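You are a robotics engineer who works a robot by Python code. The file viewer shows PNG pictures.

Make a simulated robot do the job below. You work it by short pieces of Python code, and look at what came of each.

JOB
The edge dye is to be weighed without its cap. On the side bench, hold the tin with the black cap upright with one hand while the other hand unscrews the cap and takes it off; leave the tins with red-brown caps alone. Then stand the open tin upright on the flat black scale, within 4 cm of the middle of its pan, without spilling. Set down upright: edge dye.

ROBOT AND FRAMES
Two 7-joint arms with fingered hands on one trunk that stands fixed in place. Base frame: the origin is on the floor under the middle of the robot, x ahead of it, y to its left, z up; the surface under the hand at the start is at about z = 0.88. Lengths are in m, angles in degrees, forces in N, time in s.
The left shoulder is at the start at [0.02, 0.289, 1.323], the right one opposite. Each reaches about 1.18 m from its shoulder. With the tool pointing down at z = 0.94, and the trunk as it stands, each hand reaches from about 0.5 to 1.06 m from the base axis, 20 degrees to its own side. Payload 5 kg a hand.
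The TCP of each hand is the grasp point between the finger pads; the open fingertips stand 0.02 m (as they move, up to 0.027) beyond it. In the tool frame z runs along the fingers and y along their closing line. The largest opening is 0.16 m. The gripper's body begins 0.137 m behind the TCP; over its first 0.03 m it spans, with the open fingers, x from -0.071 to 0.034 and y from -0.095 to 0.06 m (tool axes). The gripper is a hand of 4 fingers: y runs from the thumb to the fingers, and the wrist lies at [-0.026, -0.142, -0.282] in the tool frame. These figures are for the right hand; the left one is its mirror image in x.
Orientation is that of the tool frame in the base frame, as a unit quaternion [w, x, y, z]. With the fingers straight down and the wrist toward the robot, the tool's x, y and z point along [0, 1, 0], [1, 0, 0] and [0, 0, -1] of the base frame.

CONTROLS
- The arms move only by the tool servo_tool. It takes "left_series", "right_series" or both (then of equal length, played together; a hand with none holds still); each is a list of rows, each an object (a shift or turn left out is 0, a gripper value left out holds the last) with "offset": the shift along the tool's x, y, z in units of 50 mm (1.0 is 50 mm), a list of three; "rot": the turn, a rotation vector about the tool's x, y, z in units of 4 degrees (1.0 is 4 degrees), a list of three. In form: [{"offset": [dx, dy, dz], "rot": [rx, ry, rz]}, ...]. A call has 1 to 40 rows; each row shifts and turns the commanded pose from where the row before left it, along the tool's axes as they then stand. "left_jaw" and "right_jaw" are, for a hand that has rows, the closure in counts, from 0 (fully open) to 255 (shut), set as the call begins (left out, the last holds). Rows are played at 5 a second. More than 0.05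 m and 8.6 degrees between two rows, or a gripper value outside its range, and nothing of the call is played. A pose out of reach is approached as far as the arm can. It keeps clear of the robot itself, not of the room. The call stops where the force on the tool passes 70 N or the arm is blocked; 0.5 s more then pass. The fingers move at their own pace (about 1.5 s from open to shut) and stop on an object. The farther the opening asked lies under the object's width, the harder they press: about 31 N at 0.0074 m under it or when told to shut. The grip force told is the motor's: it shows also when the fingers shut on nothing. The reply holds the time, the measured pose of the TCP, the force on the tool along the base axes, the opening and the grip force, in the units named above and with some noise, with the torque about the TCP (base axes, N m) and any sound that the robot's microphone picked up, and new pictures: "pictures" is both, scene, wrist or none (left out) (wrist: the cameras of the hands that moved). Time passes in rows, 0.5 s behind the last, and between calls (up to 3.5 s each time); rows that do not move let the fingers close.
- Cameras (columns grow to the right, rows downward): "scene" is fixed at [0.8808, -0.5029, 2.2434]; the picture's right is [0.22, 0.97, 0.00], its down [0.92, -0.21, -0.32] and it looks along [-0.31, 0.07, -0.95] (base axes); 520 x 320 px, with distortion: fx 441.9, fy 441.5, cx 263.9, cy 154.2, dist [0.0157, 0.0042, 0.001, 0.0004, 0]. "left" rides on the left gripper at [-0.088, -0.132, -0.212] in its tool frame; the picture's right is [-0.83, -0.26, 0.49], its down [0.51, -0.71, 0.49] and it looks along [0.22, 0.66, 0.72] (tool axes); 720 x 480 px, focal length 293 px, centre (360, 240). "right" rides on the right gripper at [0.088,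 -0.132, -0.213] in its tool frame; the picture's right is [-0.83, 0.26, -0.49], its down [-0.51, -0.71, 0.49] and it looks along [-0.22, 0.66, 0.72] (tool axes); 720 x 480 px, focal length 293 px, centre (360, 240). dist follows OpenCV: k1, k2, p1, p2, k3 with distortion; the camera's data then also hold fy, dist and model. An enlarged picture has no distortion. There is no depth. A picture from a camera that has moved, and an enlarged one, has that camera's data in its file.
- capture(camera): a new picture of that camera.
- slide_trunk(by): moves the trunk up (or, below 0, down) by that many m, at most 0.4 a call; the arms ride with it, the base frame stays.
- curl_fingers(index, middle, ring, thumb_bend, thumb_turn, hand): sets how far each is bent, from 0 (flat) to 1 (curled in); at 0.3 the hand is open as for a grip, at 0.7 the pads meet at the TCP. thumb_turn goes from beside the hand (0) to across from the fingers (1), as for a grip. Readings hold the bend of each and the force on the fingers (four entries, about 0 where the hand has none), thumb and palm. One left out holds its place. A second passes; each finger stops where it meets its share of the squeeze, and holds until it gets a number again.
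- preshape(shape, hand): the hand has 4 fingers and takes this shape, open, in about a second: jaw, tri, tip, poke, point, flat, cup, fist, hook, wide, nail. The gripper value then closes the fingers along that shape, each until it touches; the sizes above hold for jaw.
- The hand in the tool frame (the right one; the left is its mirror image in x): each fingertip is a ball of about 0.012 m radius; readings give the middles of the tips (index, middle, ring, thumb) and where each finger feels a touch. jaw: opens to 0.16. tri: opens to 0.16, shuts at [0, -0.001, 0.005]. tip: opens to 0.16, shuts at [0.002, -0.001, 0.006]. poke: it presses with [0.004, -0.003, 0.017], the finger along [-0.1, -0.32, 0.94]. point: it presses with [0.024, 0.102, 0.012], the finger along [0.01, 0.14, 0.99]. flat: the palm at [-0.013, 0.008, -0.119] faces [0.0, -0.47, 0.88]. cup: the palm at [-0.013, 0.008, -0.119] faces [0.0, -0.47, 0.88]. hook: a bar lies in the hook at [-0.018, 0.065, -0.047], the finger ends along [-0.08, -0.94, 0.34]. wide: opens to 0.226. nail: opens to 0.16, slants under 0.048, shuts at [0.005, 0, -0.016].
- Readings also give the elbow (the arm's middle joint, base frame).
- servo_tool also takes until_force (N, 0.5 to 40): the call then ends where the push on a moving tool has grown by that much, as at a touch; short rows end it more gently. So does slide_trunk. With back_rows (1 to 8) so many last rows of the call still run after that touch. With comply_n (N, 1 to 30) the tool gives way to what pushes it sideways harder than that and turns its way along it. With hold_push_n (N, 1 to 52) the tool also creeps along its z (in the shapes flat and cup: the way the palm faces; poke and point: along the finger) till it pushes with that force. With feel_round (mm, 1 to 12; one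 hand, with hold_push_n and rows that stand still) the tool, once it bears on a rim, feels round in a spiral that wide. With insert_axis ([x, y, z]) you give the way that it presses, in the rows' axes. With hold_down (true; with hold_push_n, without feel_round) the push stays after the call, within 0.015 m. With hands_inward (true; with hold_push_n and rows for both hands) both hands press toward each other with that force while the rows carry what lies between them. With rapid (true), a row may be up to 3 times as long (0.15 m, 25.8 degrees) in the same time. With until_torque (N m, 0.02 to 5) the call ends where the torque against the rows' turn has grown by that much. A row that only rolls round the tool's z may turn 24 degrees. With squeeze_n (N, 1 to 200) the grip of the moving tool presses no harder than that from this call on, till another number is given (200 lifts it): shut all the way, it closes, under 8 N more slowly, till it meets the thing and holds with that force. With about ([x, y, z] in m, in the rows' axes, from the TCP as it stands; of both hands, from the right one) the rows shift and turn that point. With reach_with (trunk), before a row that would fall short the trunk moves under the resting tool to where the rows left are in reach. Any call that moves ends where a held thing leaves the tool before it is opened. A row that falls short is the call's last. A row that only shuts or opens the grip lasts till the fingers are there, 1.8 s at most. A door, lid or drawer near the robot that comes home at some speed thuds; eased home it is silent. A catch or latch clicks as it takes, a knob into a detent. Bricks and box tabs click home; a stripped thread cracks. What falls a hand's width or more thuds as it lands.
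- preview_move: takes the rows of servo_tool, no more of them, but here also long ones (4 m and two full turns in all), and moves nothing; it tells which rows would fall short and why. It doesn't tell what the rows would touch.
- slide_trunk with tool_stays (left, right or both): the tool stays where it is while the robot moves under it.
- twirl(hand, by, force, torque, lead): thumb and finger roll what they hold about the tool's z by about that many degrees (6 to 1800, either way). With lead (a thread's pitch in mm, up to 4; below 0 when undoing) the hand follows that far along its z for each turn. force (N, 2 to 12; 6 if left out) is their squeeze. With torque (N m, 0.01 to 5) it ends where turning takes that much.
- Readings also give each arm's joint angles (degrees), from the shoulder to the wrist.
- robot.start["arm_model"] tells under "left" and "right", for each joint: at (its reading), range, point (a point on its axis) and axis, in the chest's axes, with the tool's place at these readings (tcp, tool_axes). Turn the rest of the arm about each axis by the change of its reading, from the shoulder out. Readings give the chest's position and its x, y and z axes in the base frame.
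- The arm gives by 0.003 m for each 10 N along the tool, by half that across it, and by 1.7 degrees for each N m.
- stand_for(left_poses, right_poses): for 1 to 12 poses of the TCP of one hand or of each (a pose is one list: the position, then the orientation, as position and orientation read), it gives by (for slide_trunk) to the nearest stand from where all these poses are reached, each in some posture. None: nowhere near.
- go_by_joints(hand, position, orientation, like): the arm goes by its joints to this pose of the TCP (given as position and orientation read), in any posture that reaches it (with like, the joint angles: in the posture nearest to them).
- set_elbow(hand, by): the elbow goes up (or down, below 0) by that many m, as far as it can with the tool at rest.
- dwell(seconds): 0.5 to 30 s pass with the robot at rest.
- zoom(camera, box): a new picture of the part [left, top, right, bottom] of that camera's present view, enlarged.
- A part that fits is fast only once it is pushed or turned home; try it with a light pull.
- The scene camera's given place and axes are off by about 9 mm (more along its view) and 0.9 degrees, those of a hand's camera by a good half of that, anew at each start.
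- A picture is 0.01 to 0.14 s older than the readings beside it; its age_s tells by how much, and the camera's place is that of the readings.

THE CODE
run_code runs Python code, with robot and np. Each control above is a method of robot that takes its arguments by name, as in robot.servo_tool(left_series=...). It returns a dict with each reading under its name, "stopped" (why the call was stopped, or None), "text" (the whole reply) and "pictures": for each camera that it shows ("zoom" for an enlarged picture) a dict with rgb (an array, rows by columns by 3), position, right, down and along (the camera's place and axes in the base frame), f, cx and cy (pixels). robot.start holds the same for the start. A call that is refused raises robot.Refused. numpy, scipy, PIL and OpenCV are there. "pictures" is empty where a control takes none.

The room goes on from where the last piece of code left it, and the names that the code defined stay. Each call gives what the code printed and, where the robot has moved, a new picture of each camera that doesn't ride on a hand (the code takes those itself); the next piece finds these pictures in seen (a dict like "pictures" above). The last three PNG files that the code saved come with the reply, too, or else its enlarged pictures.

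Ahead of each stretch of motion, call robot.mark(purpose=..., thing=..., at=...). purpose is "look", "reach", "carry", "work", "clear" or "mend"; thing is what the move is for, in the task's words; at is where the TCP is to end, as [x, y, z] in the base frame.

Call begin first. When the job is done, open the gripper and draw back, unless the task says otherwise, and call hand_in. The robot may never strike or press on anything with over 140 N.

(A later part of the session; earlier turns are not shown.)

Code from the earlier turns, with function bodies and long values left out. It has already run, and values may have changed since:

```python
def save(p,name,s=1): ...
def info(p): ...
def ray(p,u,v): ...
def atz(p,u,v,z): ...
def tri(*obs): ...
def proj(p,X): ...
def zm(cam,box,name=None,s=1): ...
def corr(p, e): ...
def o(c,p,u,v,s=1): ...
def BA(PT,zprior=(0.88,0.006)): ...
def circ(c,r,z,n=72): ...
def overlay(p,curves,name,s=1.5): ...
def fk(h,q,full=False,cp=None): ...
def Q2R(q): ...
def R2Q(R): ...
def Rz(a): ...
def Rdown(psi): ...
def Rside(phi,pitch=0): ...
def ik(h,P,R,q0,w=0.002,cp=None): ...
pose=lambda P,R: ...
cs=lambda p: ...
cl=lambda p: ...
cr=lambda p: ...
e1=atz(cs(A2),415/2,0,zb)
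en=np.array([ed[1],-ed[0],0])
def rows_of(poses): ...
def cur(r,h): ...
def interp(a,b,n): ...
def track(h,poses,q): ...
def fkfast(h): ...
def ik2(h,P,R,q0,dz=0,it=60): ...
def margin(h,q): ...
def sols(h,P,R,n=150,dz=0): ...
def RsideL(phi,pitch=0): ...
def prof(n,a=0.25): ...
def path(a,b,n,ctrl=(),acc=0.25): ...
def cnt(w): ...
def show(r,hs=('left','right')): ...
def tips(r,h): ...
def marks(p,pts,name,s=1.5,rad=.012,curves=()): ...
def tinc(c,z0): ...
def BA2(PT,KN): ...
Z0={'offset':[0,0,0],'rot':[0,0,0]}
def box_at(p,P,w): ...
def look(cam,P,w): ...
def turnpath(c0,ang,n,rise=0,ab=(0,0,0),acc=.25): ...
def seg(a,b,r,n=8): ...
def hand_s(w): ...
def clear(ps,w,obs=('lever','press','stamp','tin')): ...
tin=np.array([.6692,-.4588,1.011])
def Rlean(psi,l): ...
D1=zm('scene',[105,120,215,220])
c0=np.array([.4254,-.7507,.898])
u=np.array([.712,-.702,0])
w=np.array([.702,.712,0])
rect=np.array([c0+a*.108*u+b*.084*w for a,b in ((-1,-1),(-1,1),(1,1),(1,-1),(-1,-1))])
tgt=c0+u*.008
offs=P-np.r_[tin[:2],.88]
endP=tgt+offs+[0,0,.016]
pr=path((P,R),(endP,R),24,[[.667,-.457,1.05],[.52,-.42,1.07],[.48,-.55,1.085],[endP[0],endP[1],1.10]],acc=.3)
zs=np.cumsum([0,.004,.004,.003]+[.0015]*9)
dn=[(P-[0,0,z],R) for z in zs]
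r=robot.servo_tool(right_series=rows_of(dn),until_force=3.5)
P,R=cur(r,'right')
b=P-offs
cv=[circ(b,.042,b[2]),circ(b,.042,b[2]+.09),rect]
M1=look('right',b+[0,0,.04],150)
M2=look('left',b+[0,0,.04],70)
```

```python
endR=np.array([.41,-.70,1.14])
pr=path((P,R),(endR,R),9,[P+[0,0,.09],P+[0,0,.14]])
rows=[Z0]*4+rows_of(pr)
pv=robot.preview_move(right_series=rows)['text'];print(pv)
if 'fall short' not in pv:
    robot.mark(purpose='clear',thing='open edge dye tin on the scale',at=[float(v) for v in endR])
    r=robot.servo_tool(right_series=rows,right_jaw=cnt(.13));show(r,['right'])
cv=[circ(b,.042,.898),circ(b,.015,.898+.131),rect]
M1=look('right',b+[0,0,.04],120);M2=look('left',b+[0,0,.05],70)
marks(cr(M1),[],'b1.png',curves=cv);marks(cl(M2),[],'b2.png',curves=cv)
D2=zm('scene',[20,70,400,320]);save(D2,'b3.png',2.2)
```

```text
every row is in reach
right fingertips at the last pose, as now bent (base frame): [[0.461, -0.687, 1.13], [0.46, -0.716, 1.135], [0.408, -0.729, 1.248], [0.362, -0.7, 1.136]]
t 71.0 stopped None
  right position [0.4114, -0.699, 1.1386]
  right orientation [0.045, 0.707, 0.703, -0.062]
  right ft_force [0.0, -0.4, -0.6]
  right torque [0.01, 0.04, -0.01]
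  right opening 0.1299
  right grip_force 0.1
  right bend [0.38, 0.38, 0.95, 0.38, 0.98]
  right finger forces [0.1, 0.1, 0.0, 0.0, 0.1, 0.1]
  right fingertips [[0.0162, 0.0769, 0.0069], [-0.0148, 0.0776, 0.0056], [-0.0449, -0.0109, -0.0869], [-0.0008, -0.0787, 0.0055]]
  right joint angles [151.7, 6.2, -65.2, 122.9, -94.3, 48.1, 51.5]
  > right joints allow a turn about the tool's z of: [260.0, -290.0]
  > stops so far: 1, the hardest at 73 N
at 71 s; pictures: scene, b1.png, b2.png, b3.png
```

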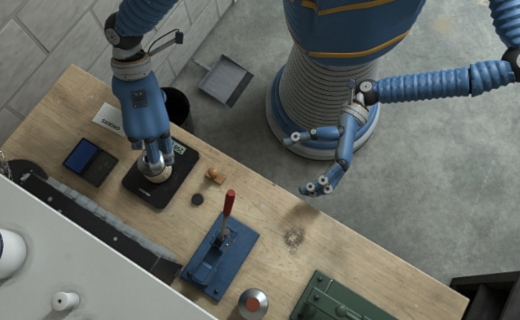

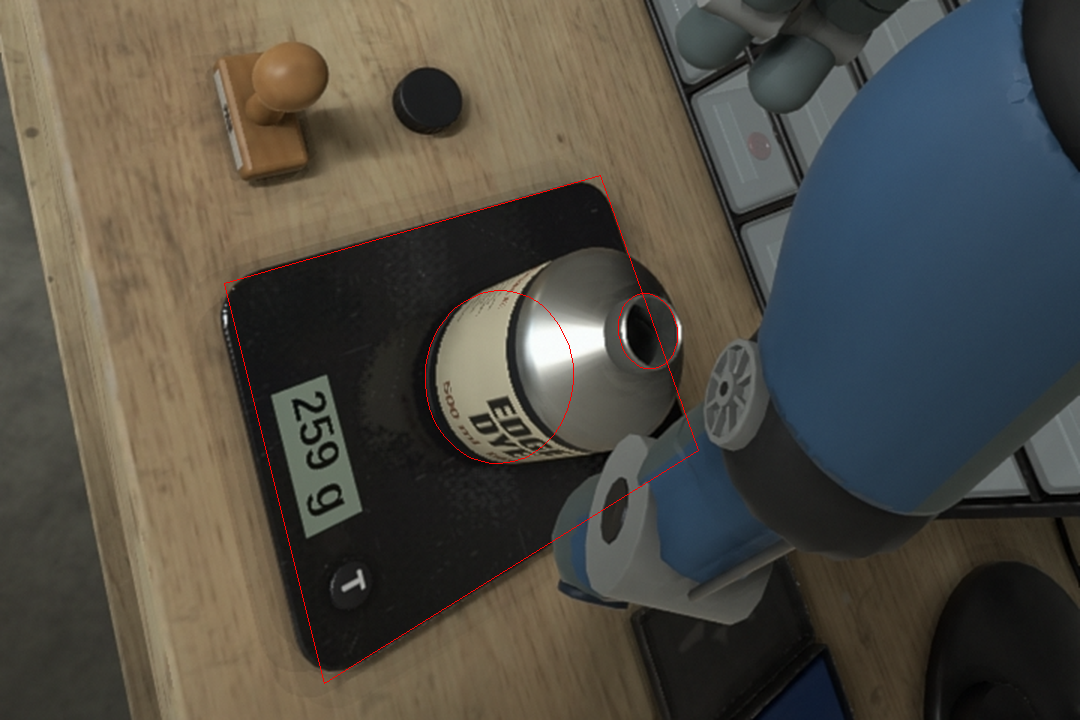

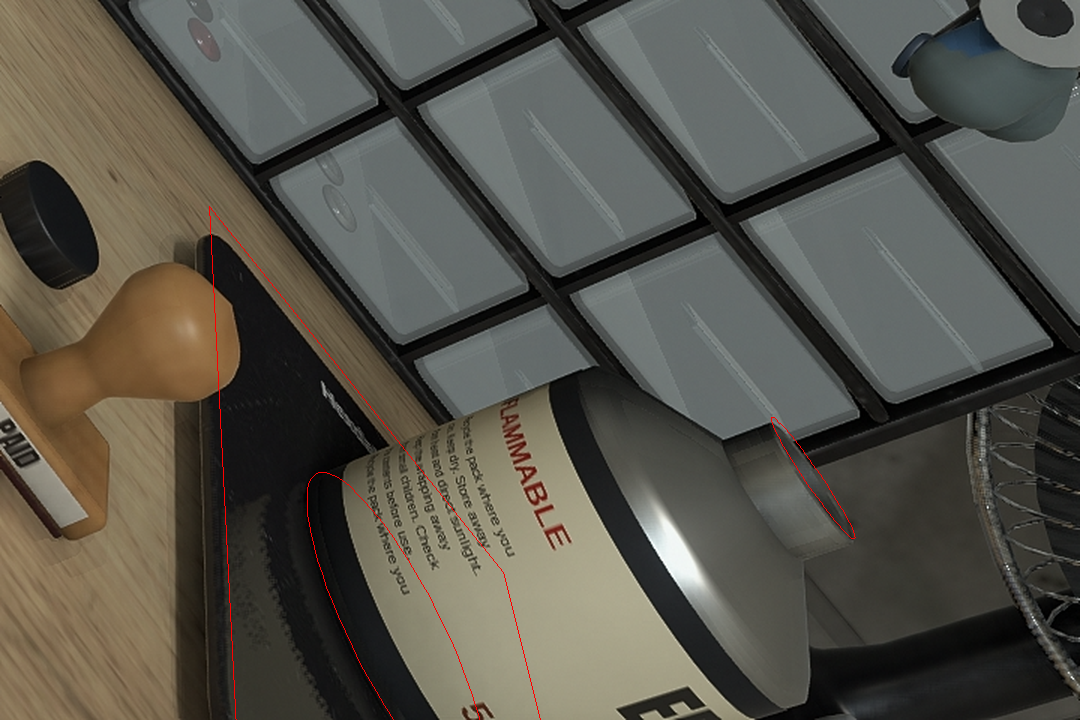

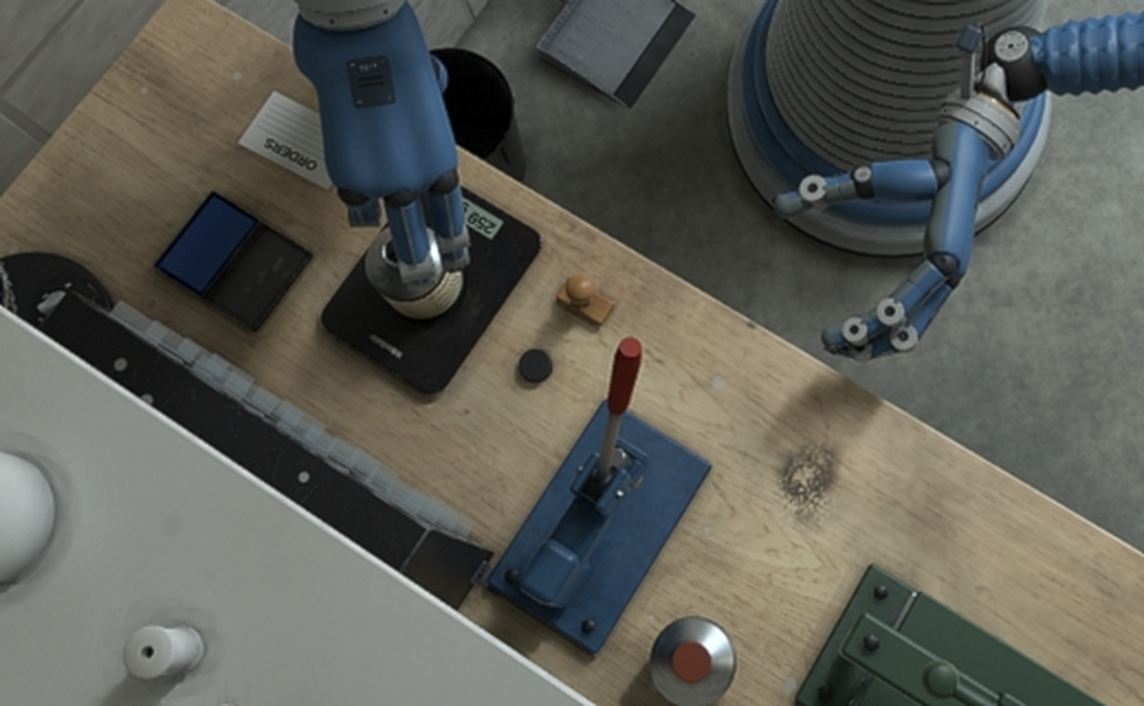

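Request:
hand_in()

```text
Handed in.
```

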